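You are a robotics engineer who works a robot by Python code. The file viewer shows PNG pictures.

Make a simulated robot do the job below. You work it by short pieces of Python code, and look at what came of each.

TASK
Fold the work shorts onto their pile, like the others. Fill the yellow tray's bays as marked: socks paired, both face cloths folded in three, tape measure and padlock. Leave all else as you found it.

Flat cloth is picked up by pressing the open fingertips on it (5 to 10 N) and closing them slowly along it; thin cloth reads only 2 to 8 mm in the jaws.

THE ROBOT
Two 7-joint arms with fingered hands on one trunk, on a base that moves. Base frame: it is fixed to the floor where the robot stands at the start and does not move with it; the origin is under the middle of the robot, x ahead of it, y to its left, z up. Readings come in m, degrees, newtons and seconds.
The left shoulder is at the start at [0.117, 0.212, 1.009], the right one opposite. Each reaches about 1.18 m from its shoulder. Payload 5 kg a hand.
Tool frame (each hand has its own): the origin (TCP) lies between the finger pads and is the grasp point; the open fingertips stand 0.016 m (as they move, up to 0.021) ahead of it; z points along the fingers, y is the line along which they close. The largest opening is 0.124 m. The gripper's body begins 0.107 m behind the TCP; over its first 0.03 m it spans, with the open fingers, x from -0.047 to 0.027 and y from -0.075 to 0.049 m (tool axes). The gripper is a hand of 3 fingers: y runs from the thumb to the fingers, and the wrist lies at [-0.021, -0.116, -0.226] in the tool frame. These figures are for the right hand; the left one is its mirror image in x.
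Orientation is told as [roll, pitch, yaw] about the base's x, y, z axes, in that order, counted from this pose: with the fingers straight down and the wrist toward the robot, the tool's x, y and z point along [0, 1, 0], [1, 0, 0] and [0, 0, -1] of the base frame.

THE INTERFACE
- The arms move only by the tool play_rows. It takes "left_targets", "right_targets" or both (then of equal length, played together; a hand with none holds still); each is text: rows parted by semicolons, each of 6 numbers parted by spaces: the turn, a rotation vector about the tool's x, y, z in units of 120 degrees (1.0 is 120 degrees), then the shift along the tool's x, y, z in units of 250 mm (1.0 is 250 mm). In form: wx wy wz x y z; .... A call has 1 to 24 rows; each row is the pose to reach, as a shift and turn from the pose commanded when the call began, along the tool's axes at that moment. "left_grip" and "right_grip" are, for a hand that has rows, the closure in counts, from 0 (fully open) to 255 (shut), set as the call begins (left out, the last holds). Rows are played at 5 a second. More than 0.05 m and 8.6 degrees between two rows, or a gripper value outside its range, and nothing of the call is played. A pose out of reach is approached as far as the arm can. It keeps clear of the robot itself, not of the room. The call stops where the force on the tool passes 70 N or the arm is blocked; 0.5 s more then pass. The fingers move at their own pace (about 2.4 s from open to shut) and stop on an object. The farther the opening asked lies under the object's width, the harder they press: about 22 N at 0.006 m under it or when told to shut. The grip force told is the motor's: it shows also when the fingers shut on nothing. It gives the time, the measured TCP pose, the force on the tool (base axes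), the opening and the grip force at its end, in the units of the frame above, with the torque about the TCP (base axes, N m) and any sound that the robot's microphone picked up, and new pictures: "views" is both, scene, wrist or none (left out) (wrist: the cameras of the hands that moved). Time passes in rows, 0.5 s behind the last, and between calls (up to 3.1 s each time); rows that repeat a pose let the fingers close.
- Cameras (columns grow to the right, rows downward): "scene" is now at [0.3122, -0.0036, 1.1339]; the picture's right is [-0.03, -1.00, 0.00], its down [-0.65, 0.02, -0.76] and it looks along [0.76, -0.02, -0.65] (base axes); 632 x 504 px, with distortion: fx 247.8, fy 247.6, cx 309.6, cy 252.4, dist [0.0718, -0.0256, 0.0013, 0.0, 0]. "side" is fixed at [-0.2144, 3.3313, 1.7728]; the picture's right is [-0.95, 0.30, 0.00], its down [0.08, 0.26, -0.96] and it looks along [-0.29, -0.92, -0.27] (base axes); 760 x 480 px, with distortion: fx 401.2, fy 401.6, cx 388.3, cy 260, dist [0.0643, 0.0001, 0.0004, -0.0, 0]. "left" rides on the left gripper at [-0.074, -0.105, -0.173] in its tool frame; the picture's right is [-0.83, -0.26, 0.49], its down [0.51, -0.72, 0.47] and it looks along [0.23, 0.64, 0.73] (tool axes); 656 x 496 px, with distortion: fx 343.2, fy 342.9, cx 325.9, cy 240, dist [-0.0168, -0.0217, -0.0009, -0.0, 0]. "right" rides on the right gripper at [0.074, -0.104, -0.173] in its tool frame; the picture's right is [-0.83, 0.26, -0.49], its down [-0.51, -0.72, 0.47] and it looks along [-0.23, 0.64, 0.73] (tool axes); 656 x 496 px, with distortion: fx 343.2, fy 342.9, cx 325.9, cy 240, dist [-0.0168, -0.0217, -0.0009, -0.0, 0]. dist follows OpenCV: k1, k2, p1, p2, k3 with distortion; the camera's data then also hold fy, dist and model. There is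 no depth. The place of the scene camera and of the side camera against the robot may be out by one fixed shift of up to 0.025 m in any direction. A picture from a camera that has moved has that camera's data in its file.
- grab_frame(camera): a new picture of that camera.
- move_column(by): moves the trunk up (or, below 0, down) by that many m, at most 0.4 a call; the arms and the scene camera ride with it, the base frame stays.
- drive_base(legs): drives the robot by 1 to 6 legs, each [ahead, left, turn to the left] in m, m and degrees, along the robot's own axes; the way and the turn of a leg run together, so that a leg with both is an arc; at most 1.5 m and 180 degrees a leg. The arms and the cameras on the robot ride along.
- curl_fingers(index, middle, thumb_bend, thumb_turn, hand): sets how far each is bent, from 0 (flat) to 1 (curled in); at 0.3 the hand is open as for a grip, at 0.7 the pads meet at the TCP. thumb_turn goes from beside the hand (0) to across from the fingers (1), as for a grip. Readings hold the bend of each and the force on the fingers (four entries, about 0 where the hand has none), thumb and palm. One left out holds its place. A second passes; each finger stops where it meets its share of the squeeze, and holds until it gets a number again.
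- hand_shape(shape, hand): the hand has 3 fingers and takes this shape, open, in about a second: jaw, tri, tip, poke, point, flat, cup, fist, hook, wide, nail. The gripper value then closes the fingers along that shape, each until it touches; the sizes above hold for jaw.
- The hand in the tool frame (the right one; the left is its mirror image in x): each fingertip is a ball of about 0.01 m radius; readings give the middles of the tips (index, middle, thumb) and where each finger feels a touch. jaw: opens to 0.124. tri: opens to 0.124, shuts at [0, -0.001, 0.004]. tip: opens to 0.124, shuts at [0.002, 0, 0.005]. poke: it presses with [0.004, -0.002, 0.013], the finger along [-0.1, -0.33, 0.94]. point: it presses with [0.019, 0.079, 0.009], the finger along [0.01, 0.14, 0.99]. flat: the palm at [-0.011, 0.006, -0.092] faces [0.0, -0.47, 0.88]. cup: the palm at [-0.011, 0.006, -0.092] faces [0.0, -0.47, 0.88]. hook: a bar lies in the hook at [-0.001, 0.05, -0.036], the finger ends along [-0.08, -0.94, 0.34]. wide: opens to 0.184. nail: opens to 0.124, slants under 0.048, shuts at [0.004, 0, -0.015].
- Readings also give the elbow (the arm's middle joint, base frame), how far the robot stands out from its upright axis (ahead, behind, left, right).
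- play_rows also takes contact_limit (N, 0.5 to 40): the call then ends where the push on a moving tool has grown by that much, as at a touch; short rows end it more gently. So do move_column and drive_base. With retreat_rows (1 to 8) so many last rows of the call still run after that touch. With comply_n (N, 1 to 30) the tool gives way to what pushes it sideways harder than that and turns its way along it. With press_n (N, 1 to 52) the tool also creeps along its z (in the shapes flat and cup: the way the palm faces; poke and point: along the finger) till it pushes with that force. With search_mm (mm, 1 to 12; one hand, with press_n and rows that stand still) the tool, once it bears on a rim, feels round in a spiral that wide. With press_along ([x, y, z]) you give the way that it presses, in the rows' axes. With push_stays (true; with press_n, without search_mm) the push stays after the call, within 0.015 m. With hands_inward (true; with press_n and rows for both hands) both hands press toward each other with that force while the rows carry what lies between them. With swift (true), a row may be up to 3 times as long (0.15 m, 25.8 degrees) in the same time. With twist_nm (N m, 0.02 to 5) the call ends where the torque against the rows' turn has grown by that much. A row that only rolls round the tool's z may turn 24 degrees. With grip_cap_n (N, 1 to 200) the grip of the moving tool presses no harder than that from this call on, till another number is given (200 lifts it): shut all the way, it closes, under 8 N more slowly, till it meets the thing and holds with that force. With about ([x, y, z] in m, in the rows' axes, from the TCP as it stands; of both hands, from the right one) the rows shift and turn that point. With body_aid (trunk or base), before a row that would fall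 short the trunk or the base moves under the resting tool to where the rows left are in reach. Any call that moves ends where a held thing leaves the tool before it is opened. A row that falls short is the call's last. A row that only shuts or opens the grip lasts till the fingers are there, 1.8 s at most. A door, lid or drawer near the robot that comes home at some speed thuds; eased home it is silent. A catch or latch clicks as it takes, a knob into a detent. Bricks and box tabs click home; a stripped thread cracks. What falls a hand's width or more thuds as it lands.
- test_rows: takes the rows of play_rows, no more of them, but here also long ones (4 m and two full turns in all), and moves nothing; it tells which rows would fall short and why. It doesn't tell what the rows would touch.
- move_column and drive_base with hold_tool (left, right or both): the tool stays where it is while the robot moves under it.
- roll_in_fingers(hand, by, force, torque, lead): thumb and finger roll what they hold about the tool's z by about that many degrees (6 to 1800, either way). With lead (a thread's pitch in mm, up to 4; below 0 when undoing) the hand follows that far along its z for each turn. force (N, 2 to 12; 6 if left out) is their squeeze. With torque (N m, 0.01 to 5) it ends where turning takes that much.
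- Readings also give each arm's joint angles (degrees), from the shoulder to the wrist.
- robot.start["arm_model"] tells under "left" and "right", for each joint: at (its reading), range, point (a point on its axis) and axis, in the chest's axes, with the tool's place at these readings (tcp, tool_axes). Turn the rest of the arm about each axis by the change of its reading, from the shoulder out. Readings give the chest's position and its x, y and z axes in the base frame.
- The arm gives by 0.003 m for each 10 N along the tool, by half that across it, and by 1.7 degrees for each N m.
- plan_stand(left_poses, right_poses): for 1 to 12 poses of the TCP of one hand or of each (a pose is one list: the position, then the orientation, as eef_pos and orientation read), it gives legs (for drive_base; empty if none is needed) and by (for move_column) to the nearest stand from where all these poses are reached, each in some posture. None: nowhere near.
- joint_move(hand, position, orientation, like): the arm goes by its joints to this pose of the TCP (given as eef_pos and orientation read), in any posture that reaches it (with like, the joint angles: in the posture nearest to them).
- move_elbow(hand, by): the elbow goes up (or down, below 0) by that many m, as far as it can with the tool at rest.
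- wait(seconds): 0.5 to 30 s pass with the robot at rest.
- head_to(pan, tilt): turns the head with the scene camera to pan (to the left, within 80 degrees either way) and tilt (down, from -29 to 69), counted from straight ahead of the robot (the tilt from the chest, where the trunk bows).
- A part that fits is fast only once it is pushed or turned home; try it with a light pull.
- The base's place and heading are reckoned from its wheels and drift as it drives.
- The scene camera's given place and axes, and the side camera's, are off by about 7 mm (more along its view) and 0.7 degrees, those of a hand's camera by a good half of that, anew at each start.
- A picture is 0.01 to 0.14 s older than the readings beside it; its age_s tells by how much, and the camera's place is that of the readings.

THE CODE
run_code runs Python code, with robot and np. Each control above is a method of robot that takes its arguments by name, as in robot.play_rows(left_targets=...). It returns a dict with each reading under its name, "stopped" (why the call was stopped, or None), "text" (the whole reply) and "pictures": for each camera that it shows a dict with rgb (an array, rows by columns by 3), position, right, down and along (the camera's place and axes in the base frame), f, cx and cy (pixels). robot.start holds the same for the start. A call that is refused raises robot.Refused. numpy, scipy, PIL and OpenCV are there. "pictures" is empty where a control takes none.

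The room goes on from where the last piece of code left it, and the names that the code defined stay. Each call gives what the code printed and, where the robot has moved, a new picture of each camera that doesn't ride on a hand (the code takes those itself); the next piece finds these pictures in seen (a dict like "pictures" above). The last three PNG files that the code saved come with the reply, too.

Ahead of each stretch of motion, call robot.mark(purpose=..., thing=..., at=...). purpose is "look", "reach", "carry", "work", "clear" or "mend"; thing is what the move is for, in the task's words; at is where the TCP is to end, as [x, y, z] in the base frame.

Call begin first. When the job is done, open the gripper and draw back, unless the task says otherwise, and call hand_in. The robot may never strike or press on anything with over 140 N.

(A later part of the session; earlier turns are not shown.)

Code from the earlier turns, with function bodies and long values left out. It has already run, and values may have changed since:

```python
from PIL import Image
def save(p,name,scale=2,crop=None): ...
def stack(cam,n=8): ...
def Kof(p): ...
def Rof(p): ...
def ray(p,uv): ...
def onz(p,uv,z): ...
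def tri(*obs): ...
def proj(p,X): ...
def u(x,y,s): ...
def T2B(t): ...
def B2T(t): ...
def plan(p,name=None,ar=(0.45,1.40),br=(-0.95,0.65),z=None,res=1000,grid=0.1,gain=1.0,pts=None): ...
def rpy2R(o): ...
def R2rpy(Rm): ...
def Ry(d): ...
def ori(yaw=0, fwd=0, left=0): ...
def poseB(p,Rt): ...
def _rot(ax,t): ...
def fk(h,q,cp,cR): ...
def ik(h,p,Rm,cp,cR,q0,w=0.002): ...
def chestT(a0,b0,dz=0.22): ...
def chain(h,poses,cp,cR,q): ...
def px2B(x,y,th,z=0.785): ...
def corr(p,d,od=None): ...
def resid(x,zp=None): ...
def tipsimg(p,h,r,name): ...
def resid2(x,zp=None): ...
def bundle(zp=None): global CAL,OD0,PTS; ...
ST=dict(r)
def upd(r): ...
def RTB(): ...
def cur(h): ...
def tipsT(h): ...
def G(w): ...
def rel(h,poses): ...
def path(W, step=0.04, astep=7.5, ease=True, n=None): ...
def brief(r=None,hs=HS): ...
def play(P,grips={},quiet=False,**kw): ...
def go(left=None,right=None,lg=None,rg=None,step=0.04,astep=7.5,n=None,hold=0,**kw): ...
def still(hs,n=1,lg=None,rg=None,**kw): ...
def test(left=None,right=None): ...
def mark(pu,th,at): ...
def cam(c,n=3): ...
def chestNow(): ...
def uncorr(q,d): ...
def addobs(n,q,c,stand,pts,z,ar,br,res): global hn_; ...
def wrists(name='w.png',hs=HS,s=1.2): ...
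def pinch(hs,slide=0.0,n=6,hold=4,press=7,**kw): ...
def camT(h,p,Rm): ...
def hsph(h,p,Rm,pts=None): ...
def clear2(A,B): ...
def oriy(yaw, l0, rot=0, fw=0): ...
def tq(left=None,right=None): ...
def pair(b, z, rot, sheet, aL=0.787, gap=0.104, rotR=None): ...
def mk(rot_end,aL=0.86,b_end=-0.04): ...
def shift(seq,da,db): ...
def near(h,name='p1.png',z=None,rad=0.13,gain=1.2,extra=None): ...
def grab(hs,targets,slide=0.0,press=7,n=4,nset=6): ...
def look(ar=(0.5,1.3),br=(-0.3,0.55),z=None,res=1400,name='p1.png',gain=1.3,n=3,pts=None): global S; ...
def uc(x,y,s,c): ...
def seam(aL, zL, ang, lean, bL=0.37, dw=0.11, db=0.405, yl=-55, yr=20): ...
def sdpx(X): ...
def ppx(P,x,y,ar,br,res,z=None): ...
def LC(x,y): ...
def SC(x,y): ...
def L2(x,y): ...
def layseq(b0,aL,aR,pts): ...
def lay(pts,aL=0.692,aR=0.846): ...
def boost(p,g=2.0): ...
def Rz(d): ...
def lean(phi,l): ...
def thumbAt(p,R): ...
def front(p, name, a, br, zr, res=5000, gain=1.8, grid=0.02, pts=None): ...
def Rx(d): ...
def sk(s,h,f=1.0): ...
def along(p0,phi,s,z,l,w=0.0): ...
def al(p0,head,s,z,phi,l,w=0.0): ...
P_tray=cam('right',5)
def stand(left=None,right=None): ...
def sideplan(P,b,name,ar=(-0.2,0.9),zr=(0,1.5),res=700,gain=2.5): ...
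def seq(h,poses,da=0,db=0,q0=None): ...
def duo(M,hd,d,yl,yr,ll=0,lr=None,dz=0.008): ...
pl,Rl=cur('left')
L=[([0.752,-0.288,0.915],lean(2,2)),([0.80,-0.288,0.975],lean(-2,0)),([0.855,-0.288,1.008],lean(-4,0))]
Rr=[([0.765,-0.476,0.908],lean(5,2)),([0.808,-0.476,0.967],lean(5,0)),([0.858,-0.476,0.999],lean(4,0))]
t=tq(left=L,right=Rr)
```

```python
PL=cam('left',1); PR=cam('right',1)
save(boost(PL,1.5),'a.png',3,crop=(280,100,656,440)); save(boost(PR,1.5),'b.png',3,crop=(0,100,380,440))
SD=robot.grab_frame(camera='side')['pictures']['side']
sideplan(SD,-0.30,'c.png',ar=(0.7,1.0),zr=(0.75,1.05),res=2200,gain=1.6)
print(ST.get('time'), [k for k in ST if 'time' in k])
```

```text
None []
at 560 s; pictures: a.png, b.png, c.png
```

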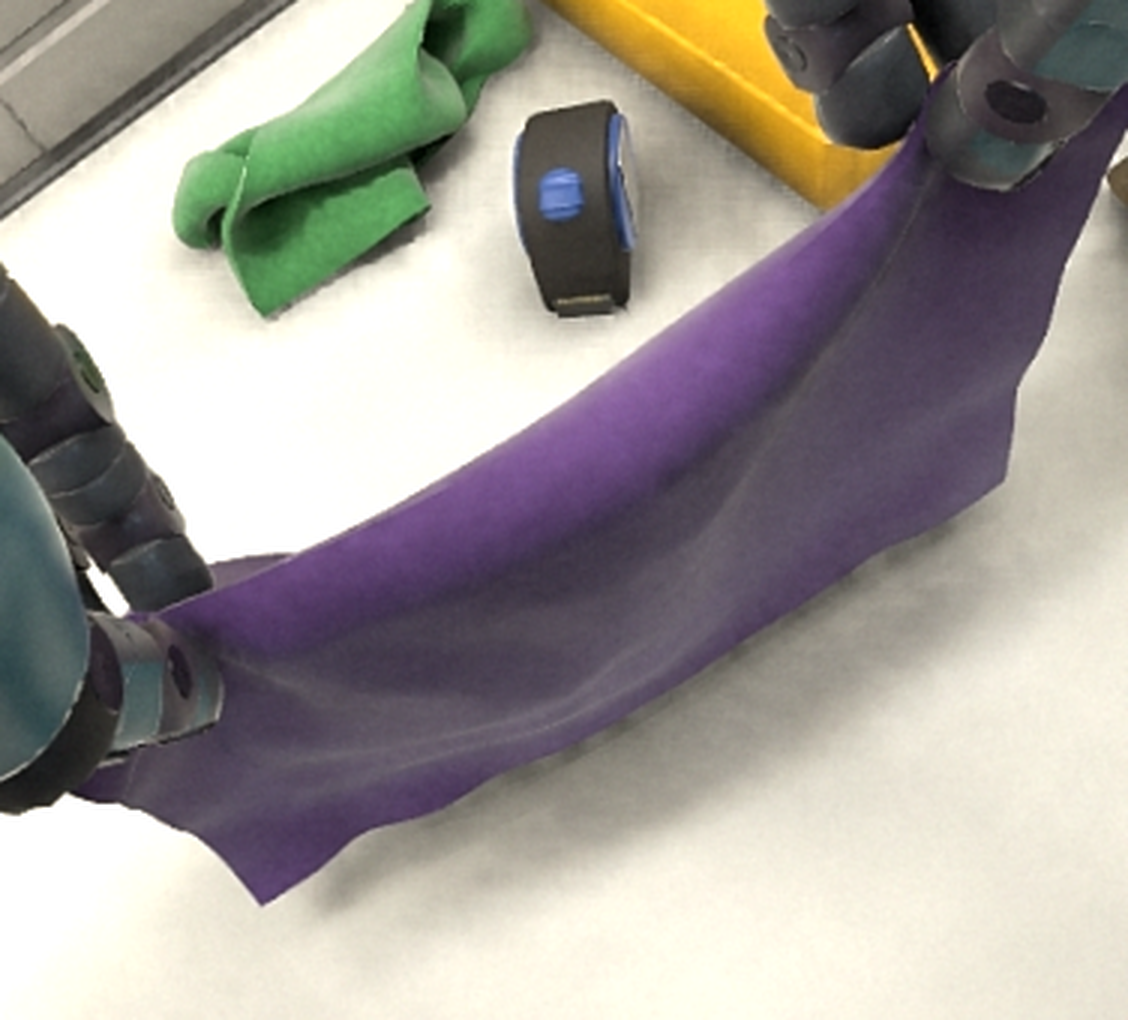

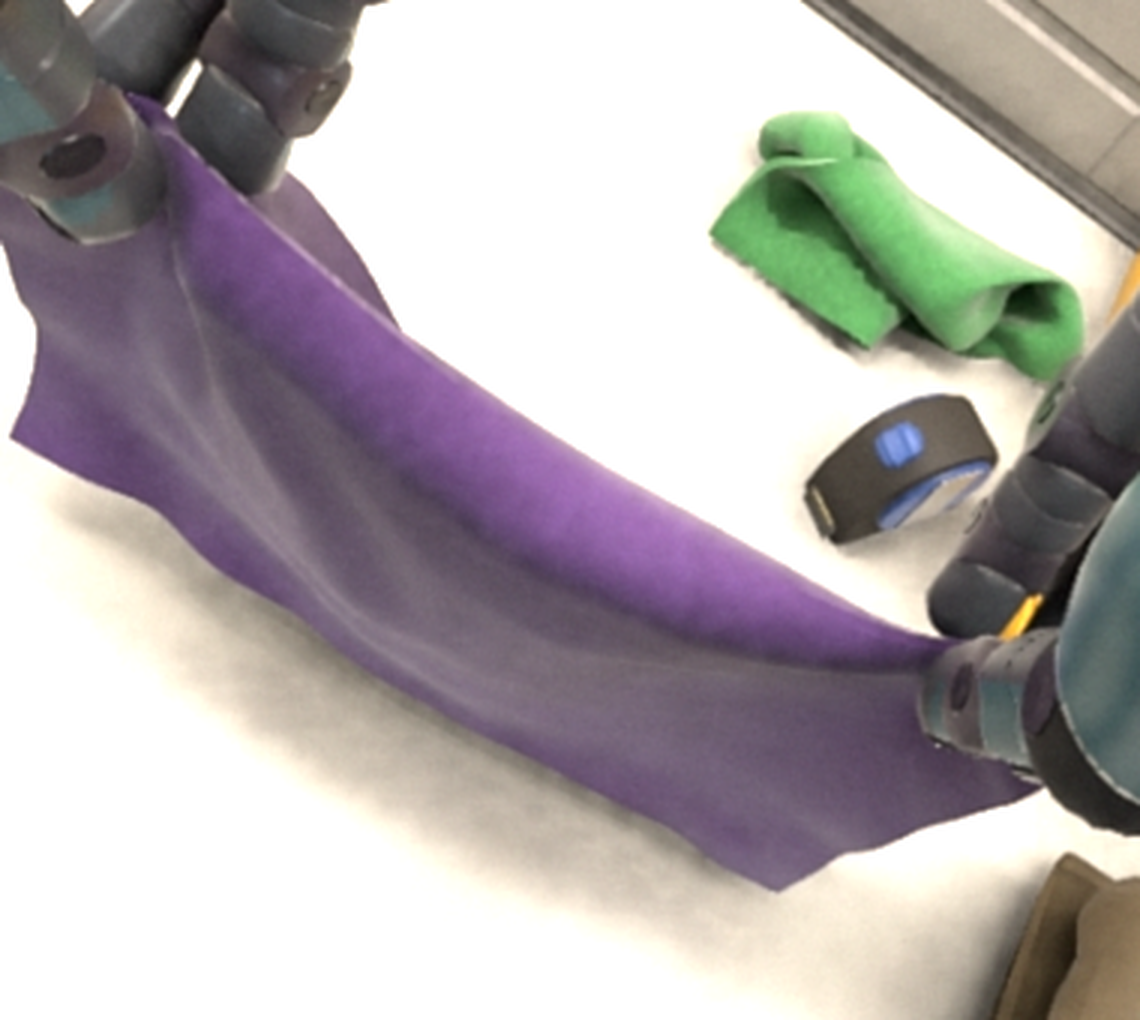

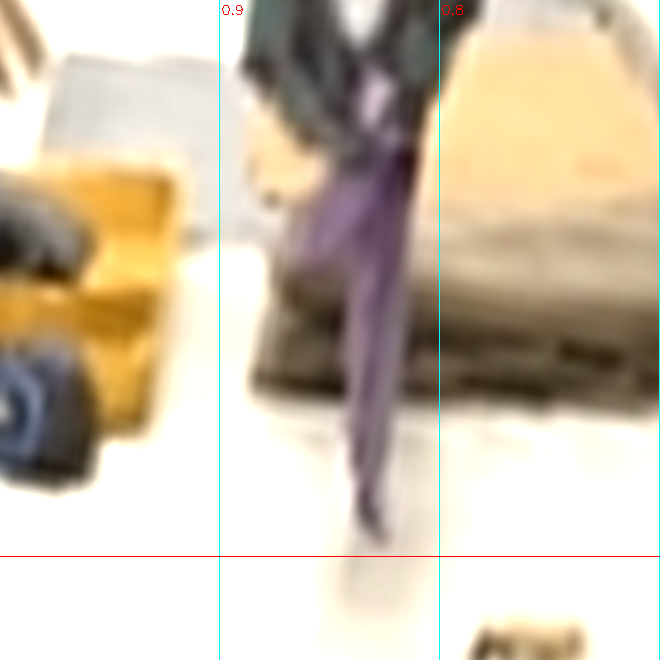

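```python
for nm,ul,ur in [('BL',(280+262/3,100+905/3),(12/3,100+436/3)),('BR',(280+1003/3,100+482/3),(779/3,100+891/3))]:
    X,e=tri((PL,ul),(PR,ur)); print(nm,B2T(X).round(3),e)
    for P,uv,nm2 in ((PL,ul,'L'),(PR,ur,'R')):
        o,d=ray(P,uv); o=B2T(o); d=B2T(d)
        for a in (0.845,0.857): print('   ',nm2,a,(o+d*(a-o[0])/d[0]).round(3))
```

```text
BL [ 0.867 -0.199  0.734] [0.0023, 0.0023]
    L 0.845 [ 0.845 -0.23   0.825]
    L 0.857 [ 0.857 -0.215  0.781]
    R 0.845 [ 0.845 -0.235  0.808]
    R 0.857 [ 0.857 -0.213  0.764]
BR [ 0.867 -0.531  0.737] [0.0037, 0.0037]
    L 0.845 [ 0.845 -0.493  0.83 ]
    L 0.857 [ 0.857 -0.511  0.786]
    R 0.845 [ 0.845 -0.512  0.805]
    R 0.857 [ 0.857 -0.525  0.759]
at 560 s; pictures: none, as the robot has not moved
```

```python
def two(a,h,l,yl=-4,yr=4,bl=-0.288,br=-0.476,da=0.002):
    return ([a,bl,0.808+h],lean(yl,l)),([a+da,br,0.799+h],lean(yr,l))
K=[two(0.838,0.181,0),two(0.808,0.161,0),two(0.772,0.129,0),two(0.745,0.102,-4)]
K2=[two(0.757,0.078,-25),two(0.78,0.062,-37),two(0.81,0.05,-42),two(0.835,0.04,-43)]
t=tq(left=[k[0] for k in K+K2],right=[k[1] for k in K+K2]); print(t)
if 'short' not in t:
    mark('work','face cloths',[0.835,-0.38,0.843])
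    go(left=[k[0] for k in K],right=[k[1] for k in K],step=0.015)
    look(ar=(0.66,1.0),br=(-0.55,-0.18),res=2200,name='b.png',gain=1.5,z=0.80,n=2,pts=np.r_[tipsT('left'),tipsT('right')])
    wrists('c.png',['left','right'],1.3)
    SD=robot.grab_frame(camera='side')['pictures']['side']
    sideplan(SD,-0.30,'a.png',ar=(0.65,0.95),zr=(0.75,0.98),res=2200,gain=1.6)
```

```text
every row is in reach
L [ 0.7455 -0.2882  0.9096] z [-0.07  0.   -1.  ] y [ 1.   -0.07 -0.07] w 0.0 gf 22.5 F [-0.2 -0.3 -0.1] ff [0.0, 0.0, 0.0, 0.1, 0.1, 0.0] q [ 56  40 -73 140  18 -99  77] elb [0.6  0.17 1.05]
R [ 0.7476 -0.4755  0.9007] z [-0.07 -0.   -1.  ] y [ 1.    0.07 -0.07] w 0.0 gf 22.4 F [ 0.3 -0.1 -0.5] ff [0.0, 0.0, 0.1, 0.0, 0.0, 0.1] q [ 75  61 -94 142  23 -79  85] elb [ 0.57 -0.94  1.2 ]
  > left joints allow a turn about the tool's z of: [270.0, -20.0]
  > right joints allow a turn about the tool's z of: [80.0, -260.0]
at 563 s; pictures: scene, side, b.png, c.png, a.png
```

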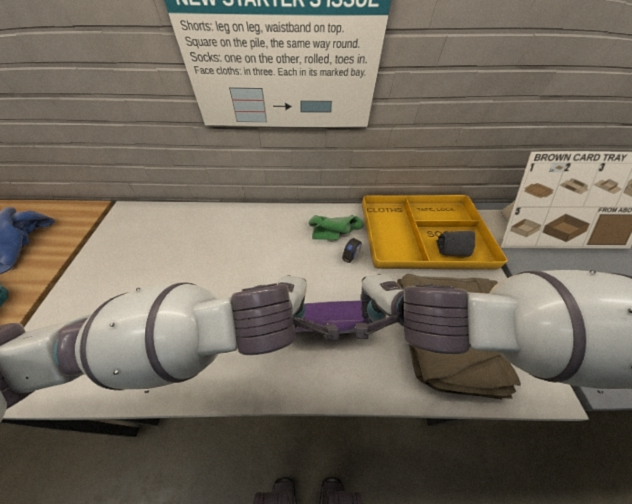

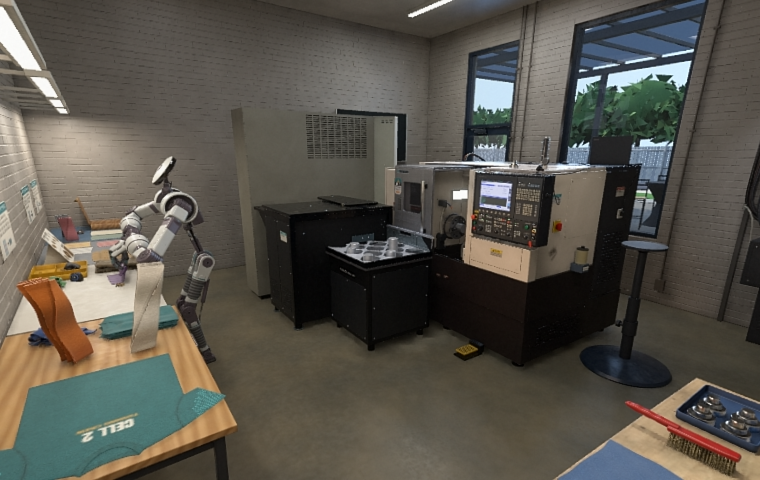

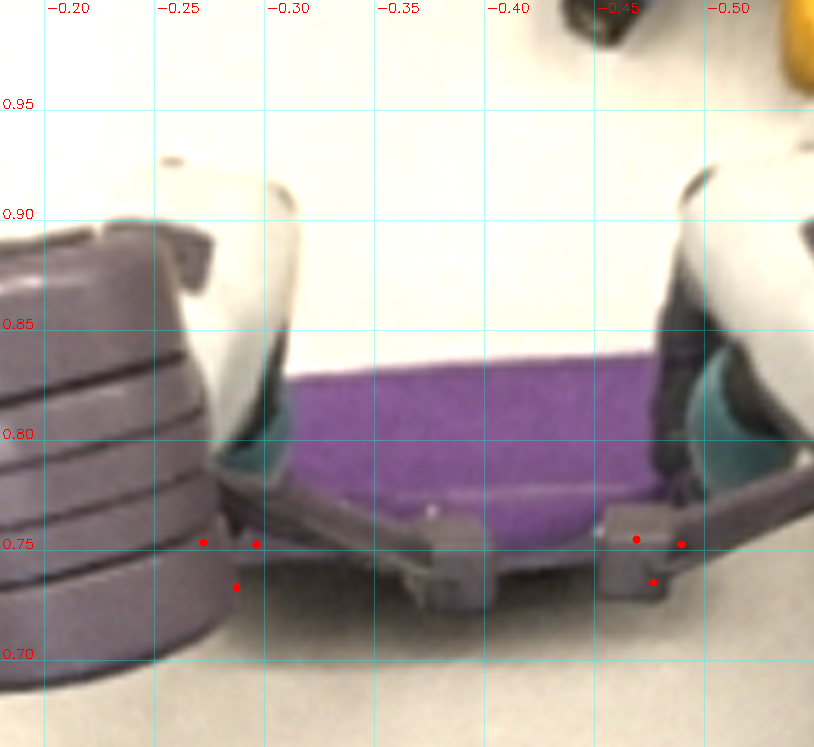

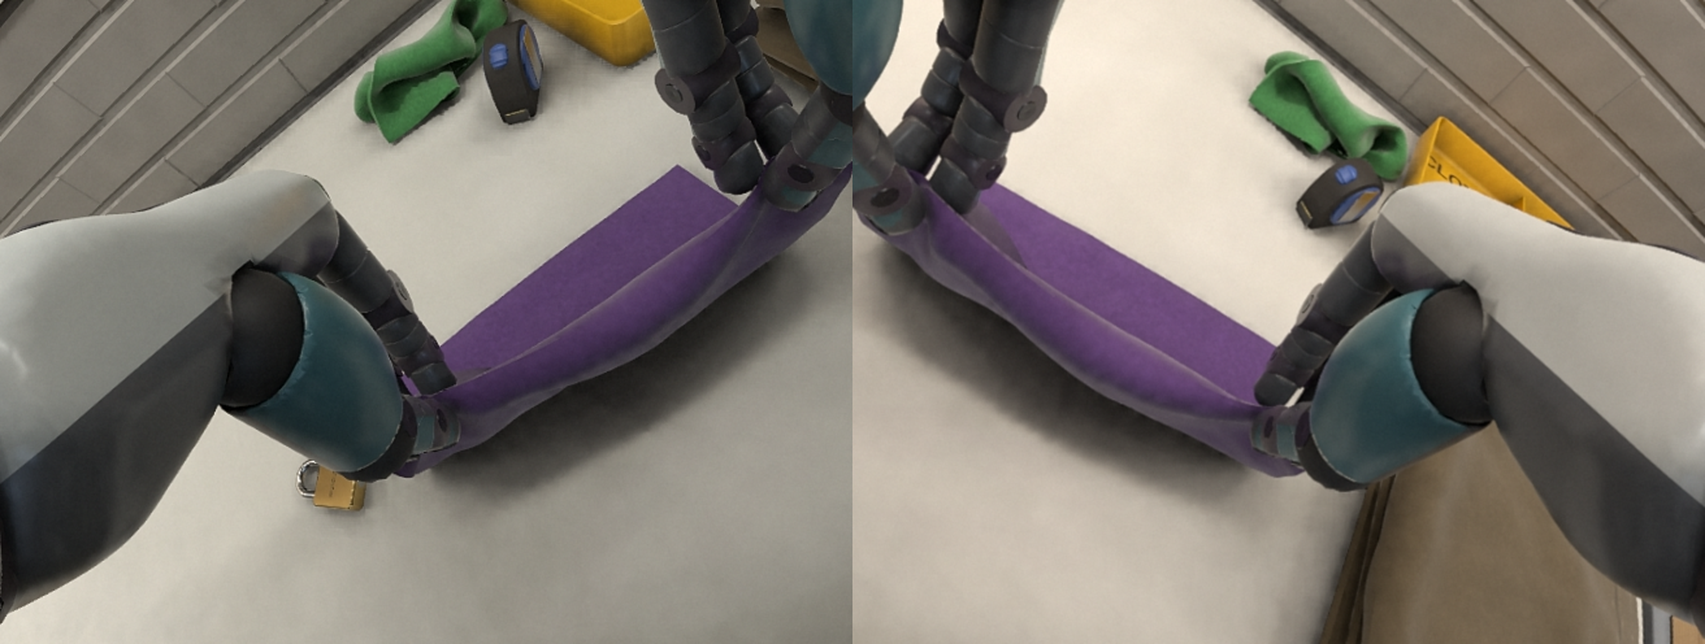

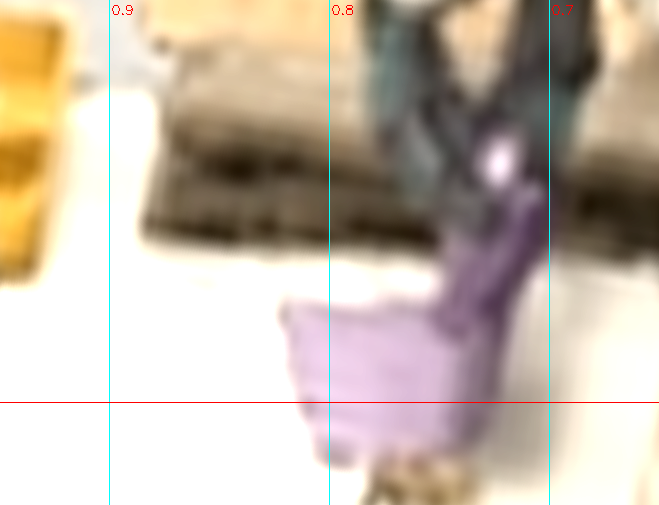

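```python
K2=[two(0.755,0.078,-25,-2,4,da=0.006),two(0.776,0.062,-37,0,4,da=0.01),two(0.802,0.05,-42,1,4,-0.287,-0.475,da=0.013),two(0.824,0.04,-43,2,4,-0.286,-0.474,da=0.015)]
t=tq(left=[k[0] for k in K2],right=[k[1] for k in K2]); print(t)
if 'short' not in t:
    go(left=[k[0] for k in K2],right=[k[1] for k in K2],step=0.012)
    look(ar=(0.66,1.0),br=(-0.55,-0.18),res=2200,name='b.png',gain=1.5,z=0.81,n=3,pts=np.r_[tipsT('left'),tipsT('right')])
    wrists('c.png',['left','right'],1.3)
    SD=robot.grab_frame(camera='side')['pictures']['side']
    sideplan(SD,-0.30,'a.png',ar=(0.65,0.95),zr=(0.75,0.98),res=2200,gain=1.6)
```

```text
every row is in reach
L [ 0.8242 -0.2852  0.8475] z [-0.68 -0.02 -0.73] y [ 0.73  0.02 -0.68] w 0.0 gf 21.5 F [ 0.  -0.5  0.5] ff [0.0, 0.1, 0.0, 0.0, 0.0, 0.0] q [  60   32  -62  105   58 -101   64] elb [0.66 0.11 1.05]
R [ 0.8391 -0.4745  0.8392] z [-0.68 -0.05 -0.73] y [ 0.73  0.05 -0.68] w 0.0 gf 22.2 F [ 0.2  0.5 -0.2] ff [0.0, 0.0, 0.0, 0.0, 0.0, 0.0] q [ 82  45 -90 105  74 -81  56] elb [ 0.68 -0.85  1.19]
  > left joints allow a turn about the tool's z of: [210.0, -40.0]
  > right joints allow a turn about the tool's z of: [140.0, -190.0]
at 566 s; pictures: scene, side, b.png, c.png, a.png
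```

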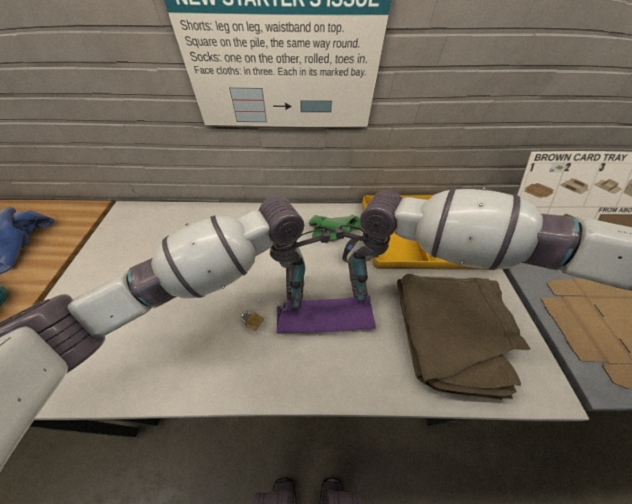

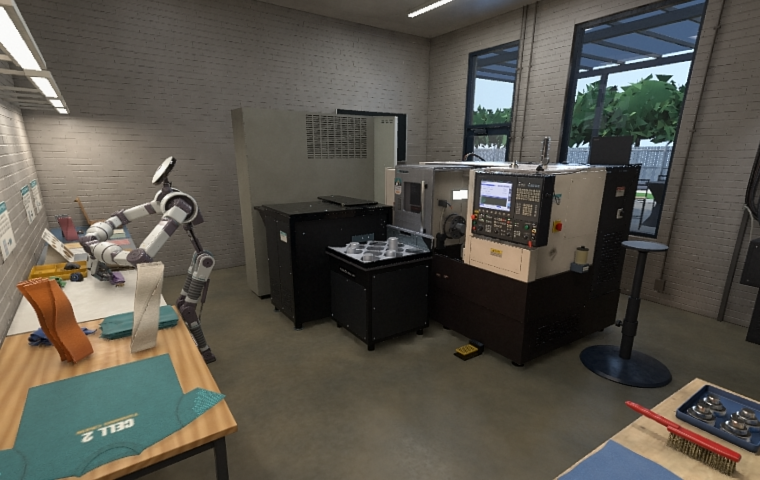

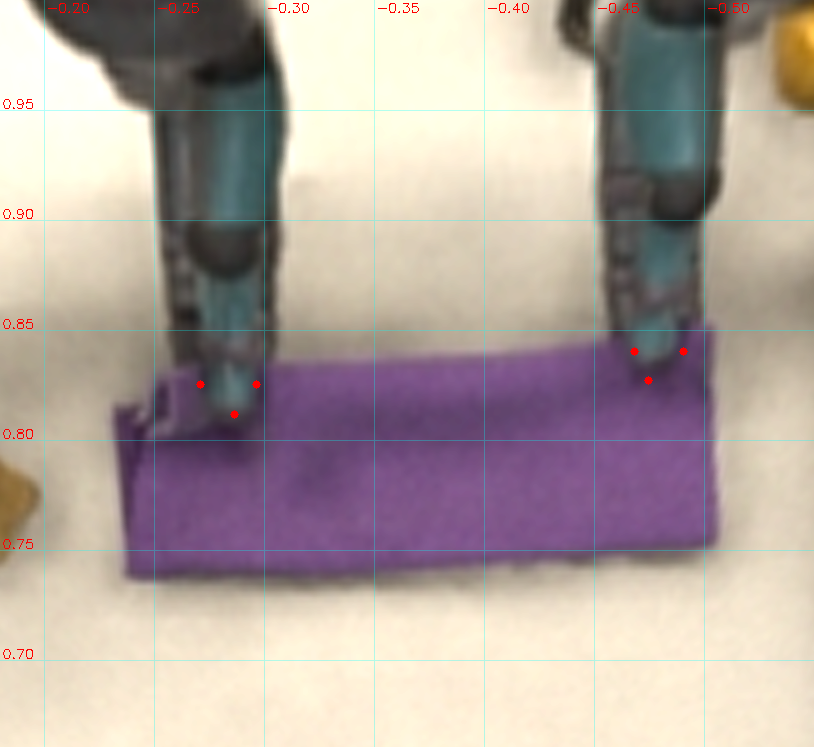

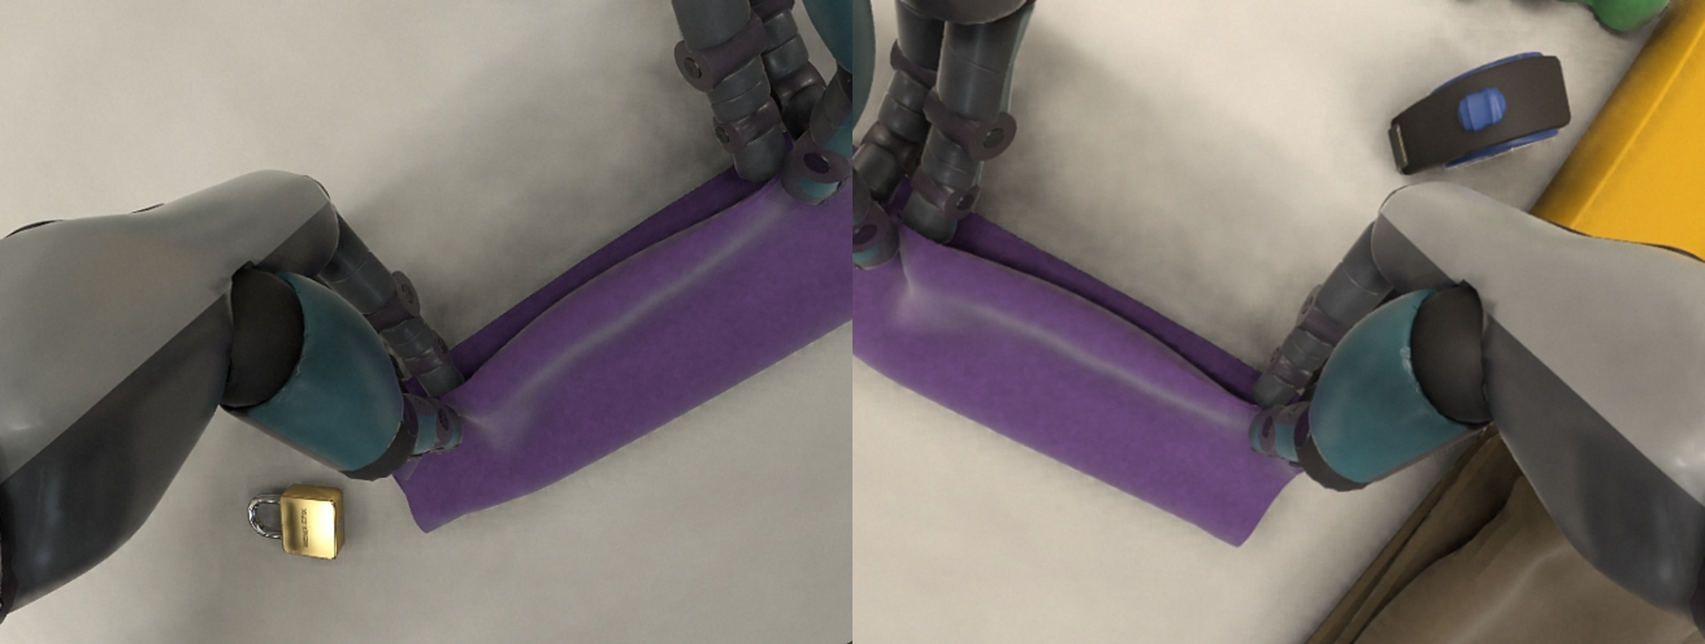

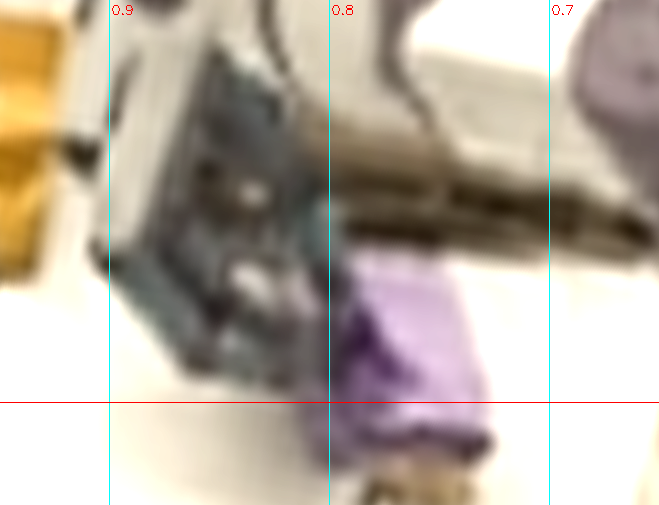

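```python
mark('clear','face cloths',[0.885,-0.38,0.875])
k=two(0.828,0.039,-43,2,4,-0.286,-0.474,da=0.015)
go(left=[k[0]],right=[k[1]],lg=G(0.024),rg=G(0.024),hold=1,quiet=True)
K3=[two(0.858,0.042,-43,2,4,-0.285,-0.473,da=0.015),two(0.872,0.075,-34,-4,4,-0.28,-0.474,da=0.012)]
go(left=[k[0] for k in K3],right=[k[1] for k in K3],step=0.014)
look(ar=(0.66,1.0),br=(-0.55,-0.18),res=2200,name='b.png',gain=1.5,z=0.81,n=4,pts=np.r_[tipsT('left'),tipsT('right')])
wrists('c.png',['left','right'],1.3)
SD=robot.grab_frame(camera='side')['pictures']['side']
sideplan(SD,-0.24,'a.png',ar=(0.65,0.95),zr=(0.75,0.93),res=3000,gain=1.6)
```

```text
L [ 0.8721 -0.2797  0.8828] z [-0.55  0.04 -0.83] y [ 0.83 -0.06 -0.55] w 0.0265 gf 0.0 F [-0.1 -0.3  0.4] ff [0.0, 0.1, 0.0, 0.1, 0.0, 0.0] q [ 64  32 -63 107  54 -99  58] elb [0.68 0.12 1.07]
R [ 0.8838 -0.4737  0.8747] z [-0.56 -0.04 -0.83] y [ 0.83  0.06 -0.56] w 0.0265 gf 0.2 F [-0.1  0.3 -0.6] ff [0.1, 0.1, 0.1, 0.0, 0.0, 0.1] q [ 85  46 -89 107  69 -79  58] elb [ 0.68 -0.86  1.21]
  > left joints allow a turn about the tool's z of: [210.0, -40.0]
  > right joints allow a turn about the tool's z of: [140.0, -200.0]
at 569 s; pictures: scene, side, b.png, c.png, a.png
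```

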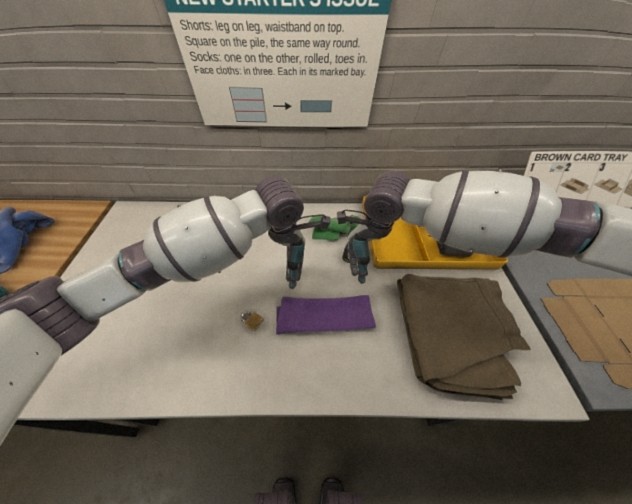

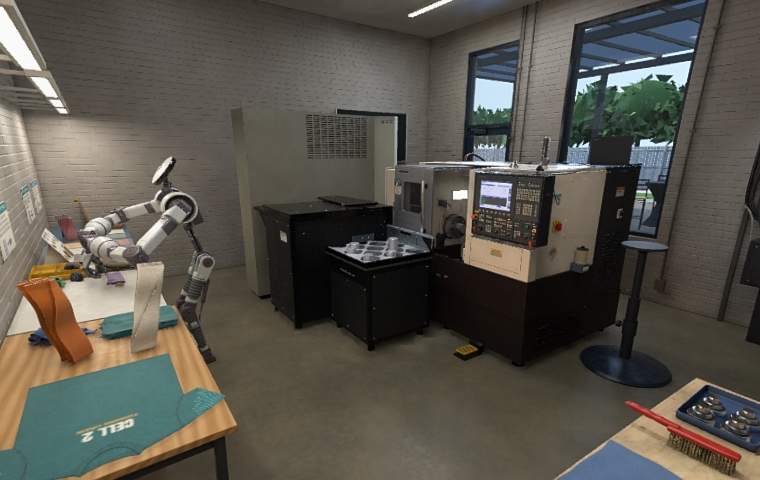

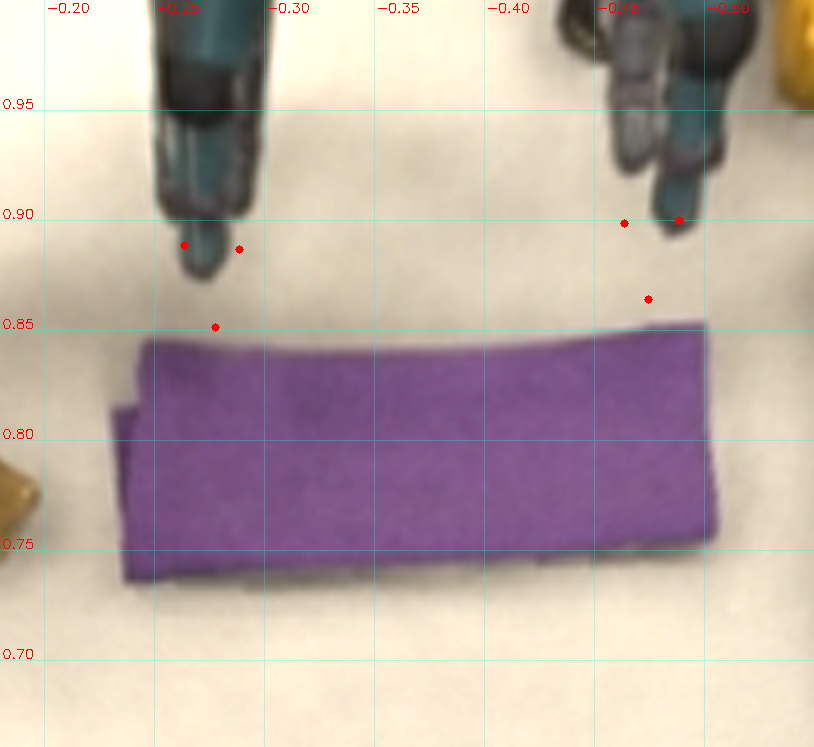

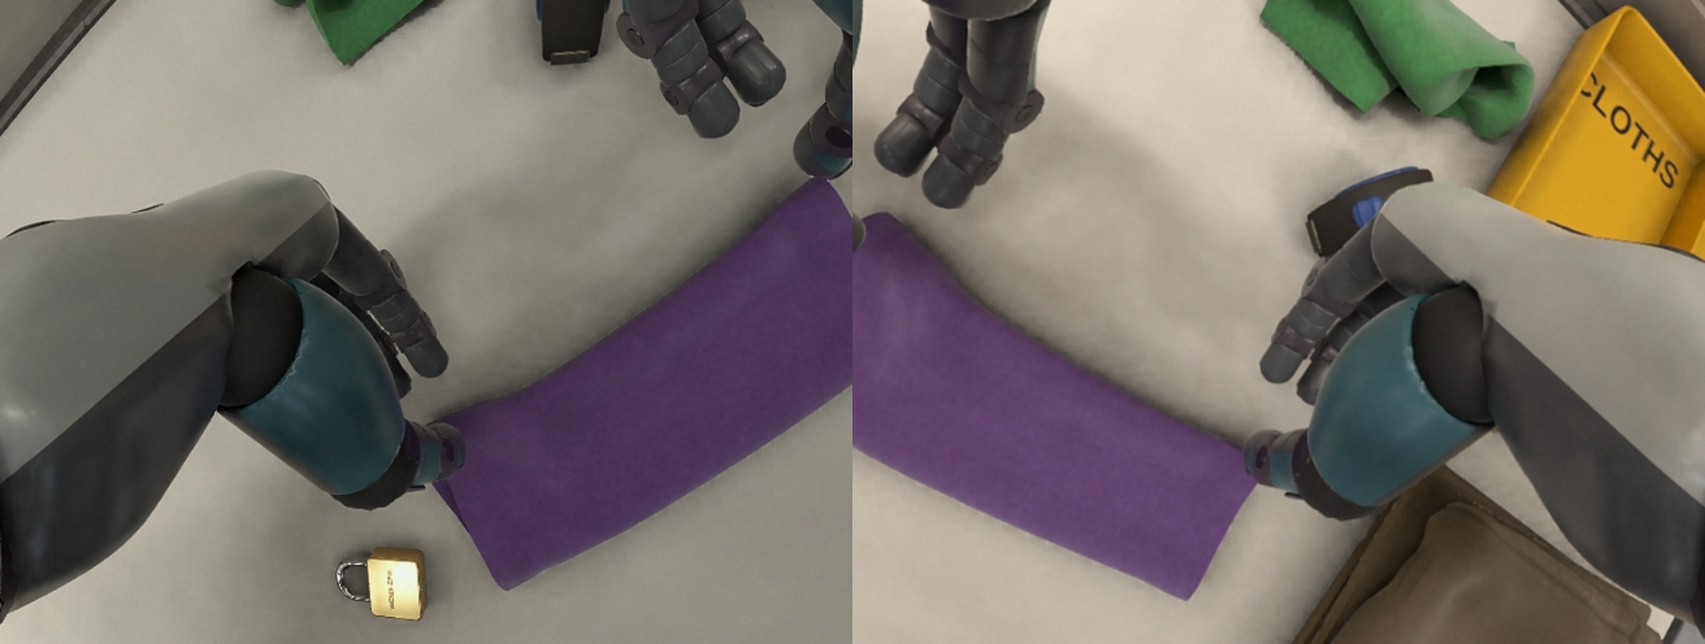

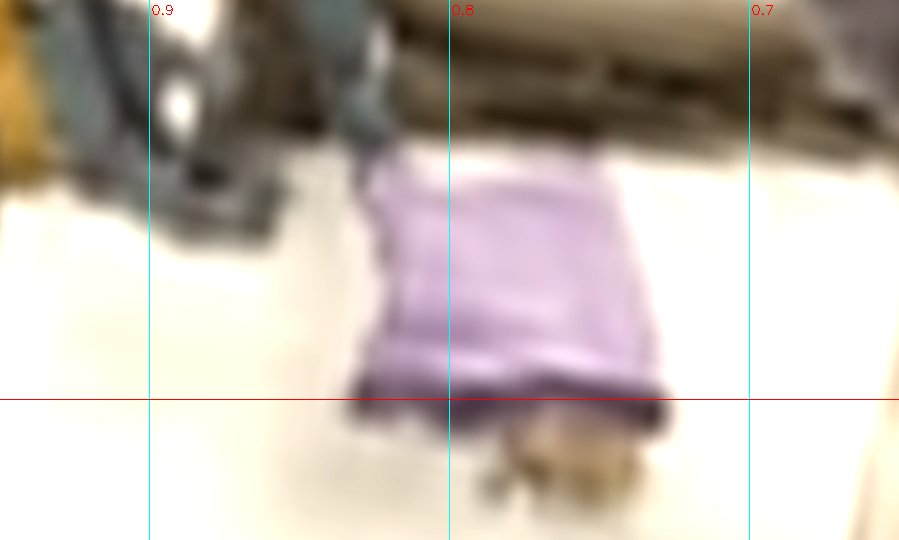

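```python
a=plan(P_tray,None,ar=(0.92,1.30),br=(-0.76,-0.48),res=2000,grid=0.025,z=0.802,gain=1.2)
b=plan(P_tray,None,ar=(0.92,1.30),br=(-0.76,-0.48),res=2000,grid=0.025,z=0.843,gain=1.2)
S=cam('scene',4)
c=plan(S,None,ar=(0.92,1.30),br=(-0.76,-0.48),res=2000,grid=0.025,z=0.842,gain=1.2)
Image.fromarray(np.hstack([a,b,c])).save('a.png')
def rigid(poses,C0,C1,ang,dz):
    out=[]
    for p,Rm in poses:
        d=Rz(ang)@(np.array(p)-np.r_[C0,p[2]]); out.append((np.r_[C1,p[2]+dz]+d,Rz(ang)@Rm))
    return out
PLp=([0.787,-0.30,0.825],lean(-87,0)); PRp=([0.797,-0.472,0.817],lean(-5,0))
C0=(0.794,-0.372)
K=[rigid([PLp,PRp],C0,C1,an,dz) for C1,an,dz in [(C0,0,0),((0.81,-0.39),8,0.10),((0.93,-0.52),50,0.12),((1.095,-0.63),87,0.09),((1.095,-0.63),87,0.004)]]
print(tq(left=[([0.80,-0.27,0.88],lean(-60,0))]+[k[0] for k in K],right=[([0.82,-0.47,0.87],lean(0,0))]+[k[1] for k in K]))
print(K[-1][0][0],K[-1][1][0])
```

```text
every row is in reach
[ 1.0227 -0.6332  0.829 ] [ 1.195  -0.6322  0.821 ]
at 569 s; pictures: scene, side, a.png
```

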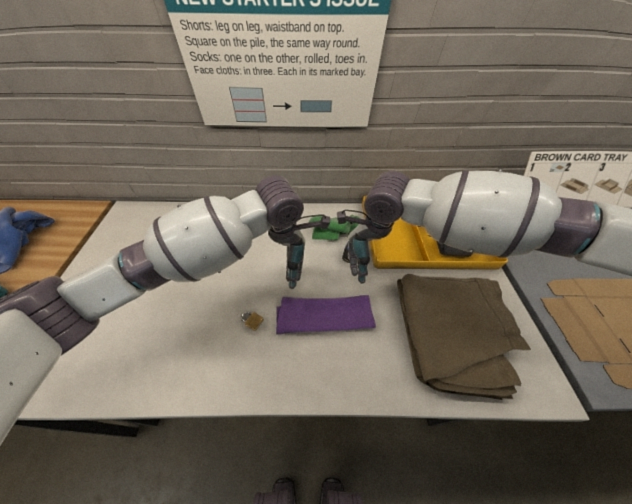

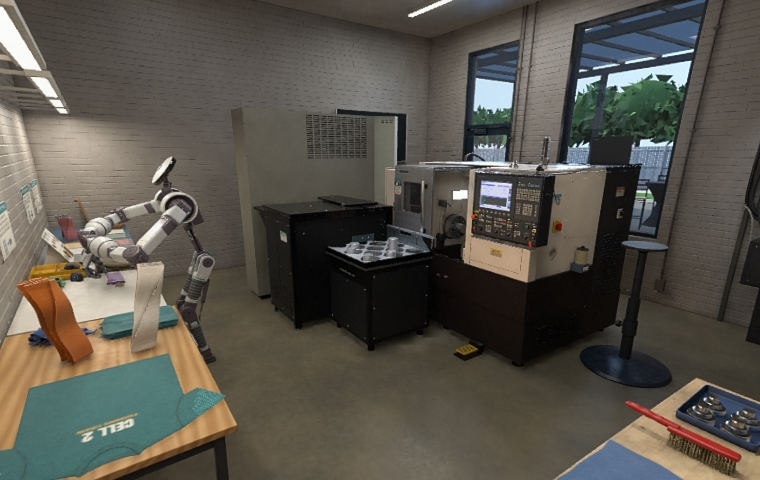

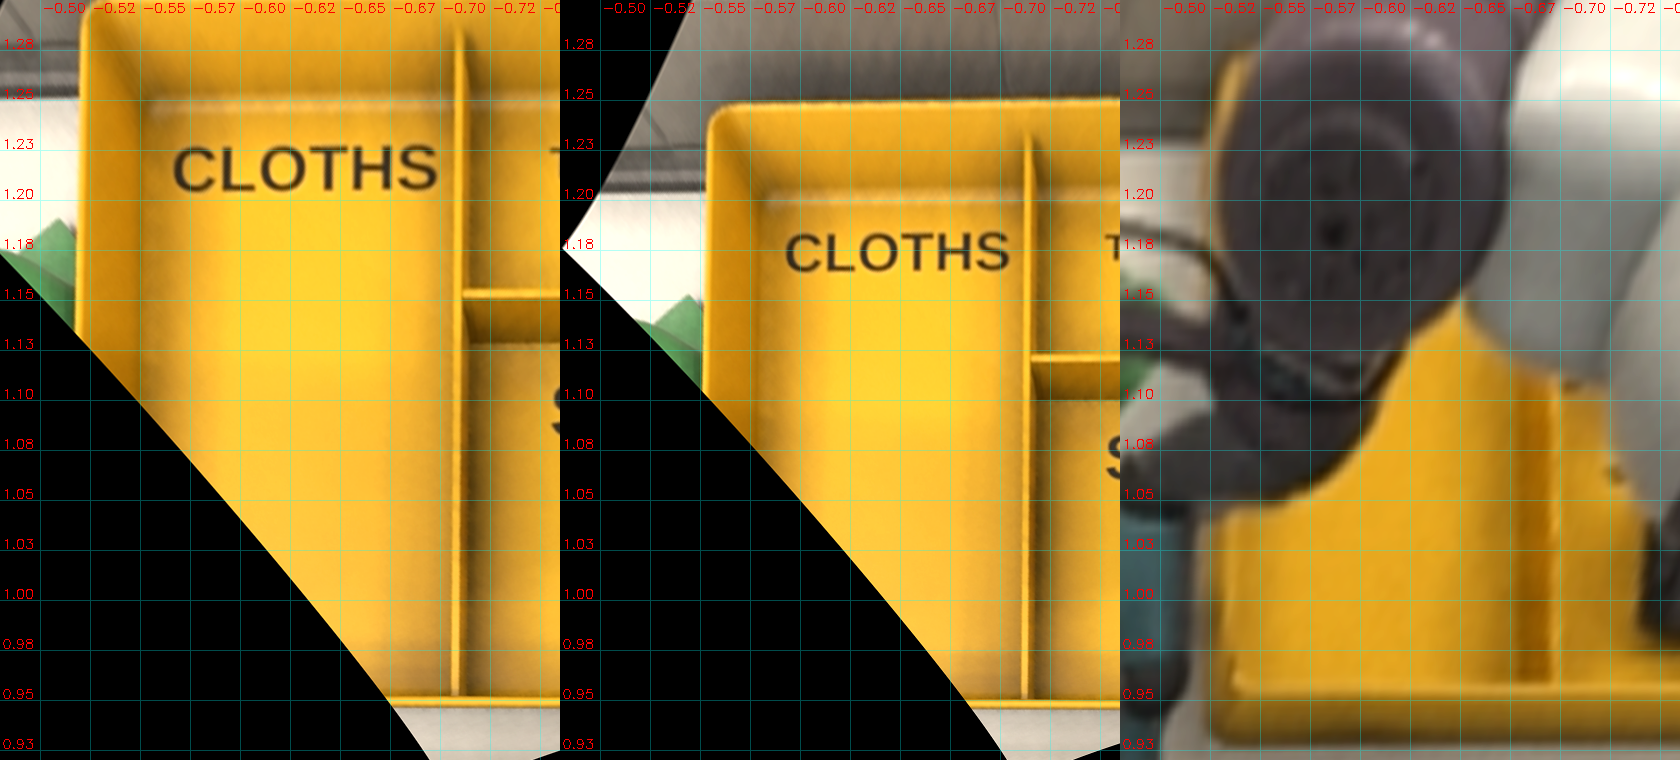

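```python
mark('reach','face cloths',[0.794,-0.38,0.825])
L=[([0.84,-0.27,0.885],lean(-40,-14)),([0.79,-0.283,0.868],lean(-87,0))]
Rr=[([0.84,-0.475,0.875],lean(0,-16)),([0.798,-0.476,0.858],lean(-2,0))]
go(left=L,right=Rr,lg=G(0.04),rg=G(0.045))
near('left','a.png',z=0.822,rad=0.08,gain=1.6); near('right','b.png',z=0.812,rad=0.08,gain=1.6)
save(boost(cam('left',6),2.0),'c.png',4,crop=(250,230,520,496))
```

```text
L [ 0.7892 -0.2837  0.8692] z [-0. -0. -1.] y [ 0.05 -1.    0.  ] w 0.0401 gf 0.1 F [ 0.1 -0.   0.8] ff [0.0, 0.0, 0.0, 0.0, 0.0, 0.0] q [ 61  49 -70 120  73 -56 -25] elb [0.6  0.23 1.11]
R [ 0.7983 -0.4762  0.8576] z [ 0.  0. -1.] y [ 1.   -0.03  0.  ] w 0.0456 gf 0.0 F [ 0.1  0.3 -0.3] ff [0.0, 0.0, 0.0, 0.0, 0.0, 0.1] q [ 73  57 -95 135  16 -78  91] elb [ 0.59 -0.92  1.18]
  > left joints allow a turn about the tool's z of: [180.0, -110.0]
  > right joints allow a turn about the tool's z of: [80.0, -70.0]
at 572 s; pictures: scene, side, a.png, b.png, c.png
```

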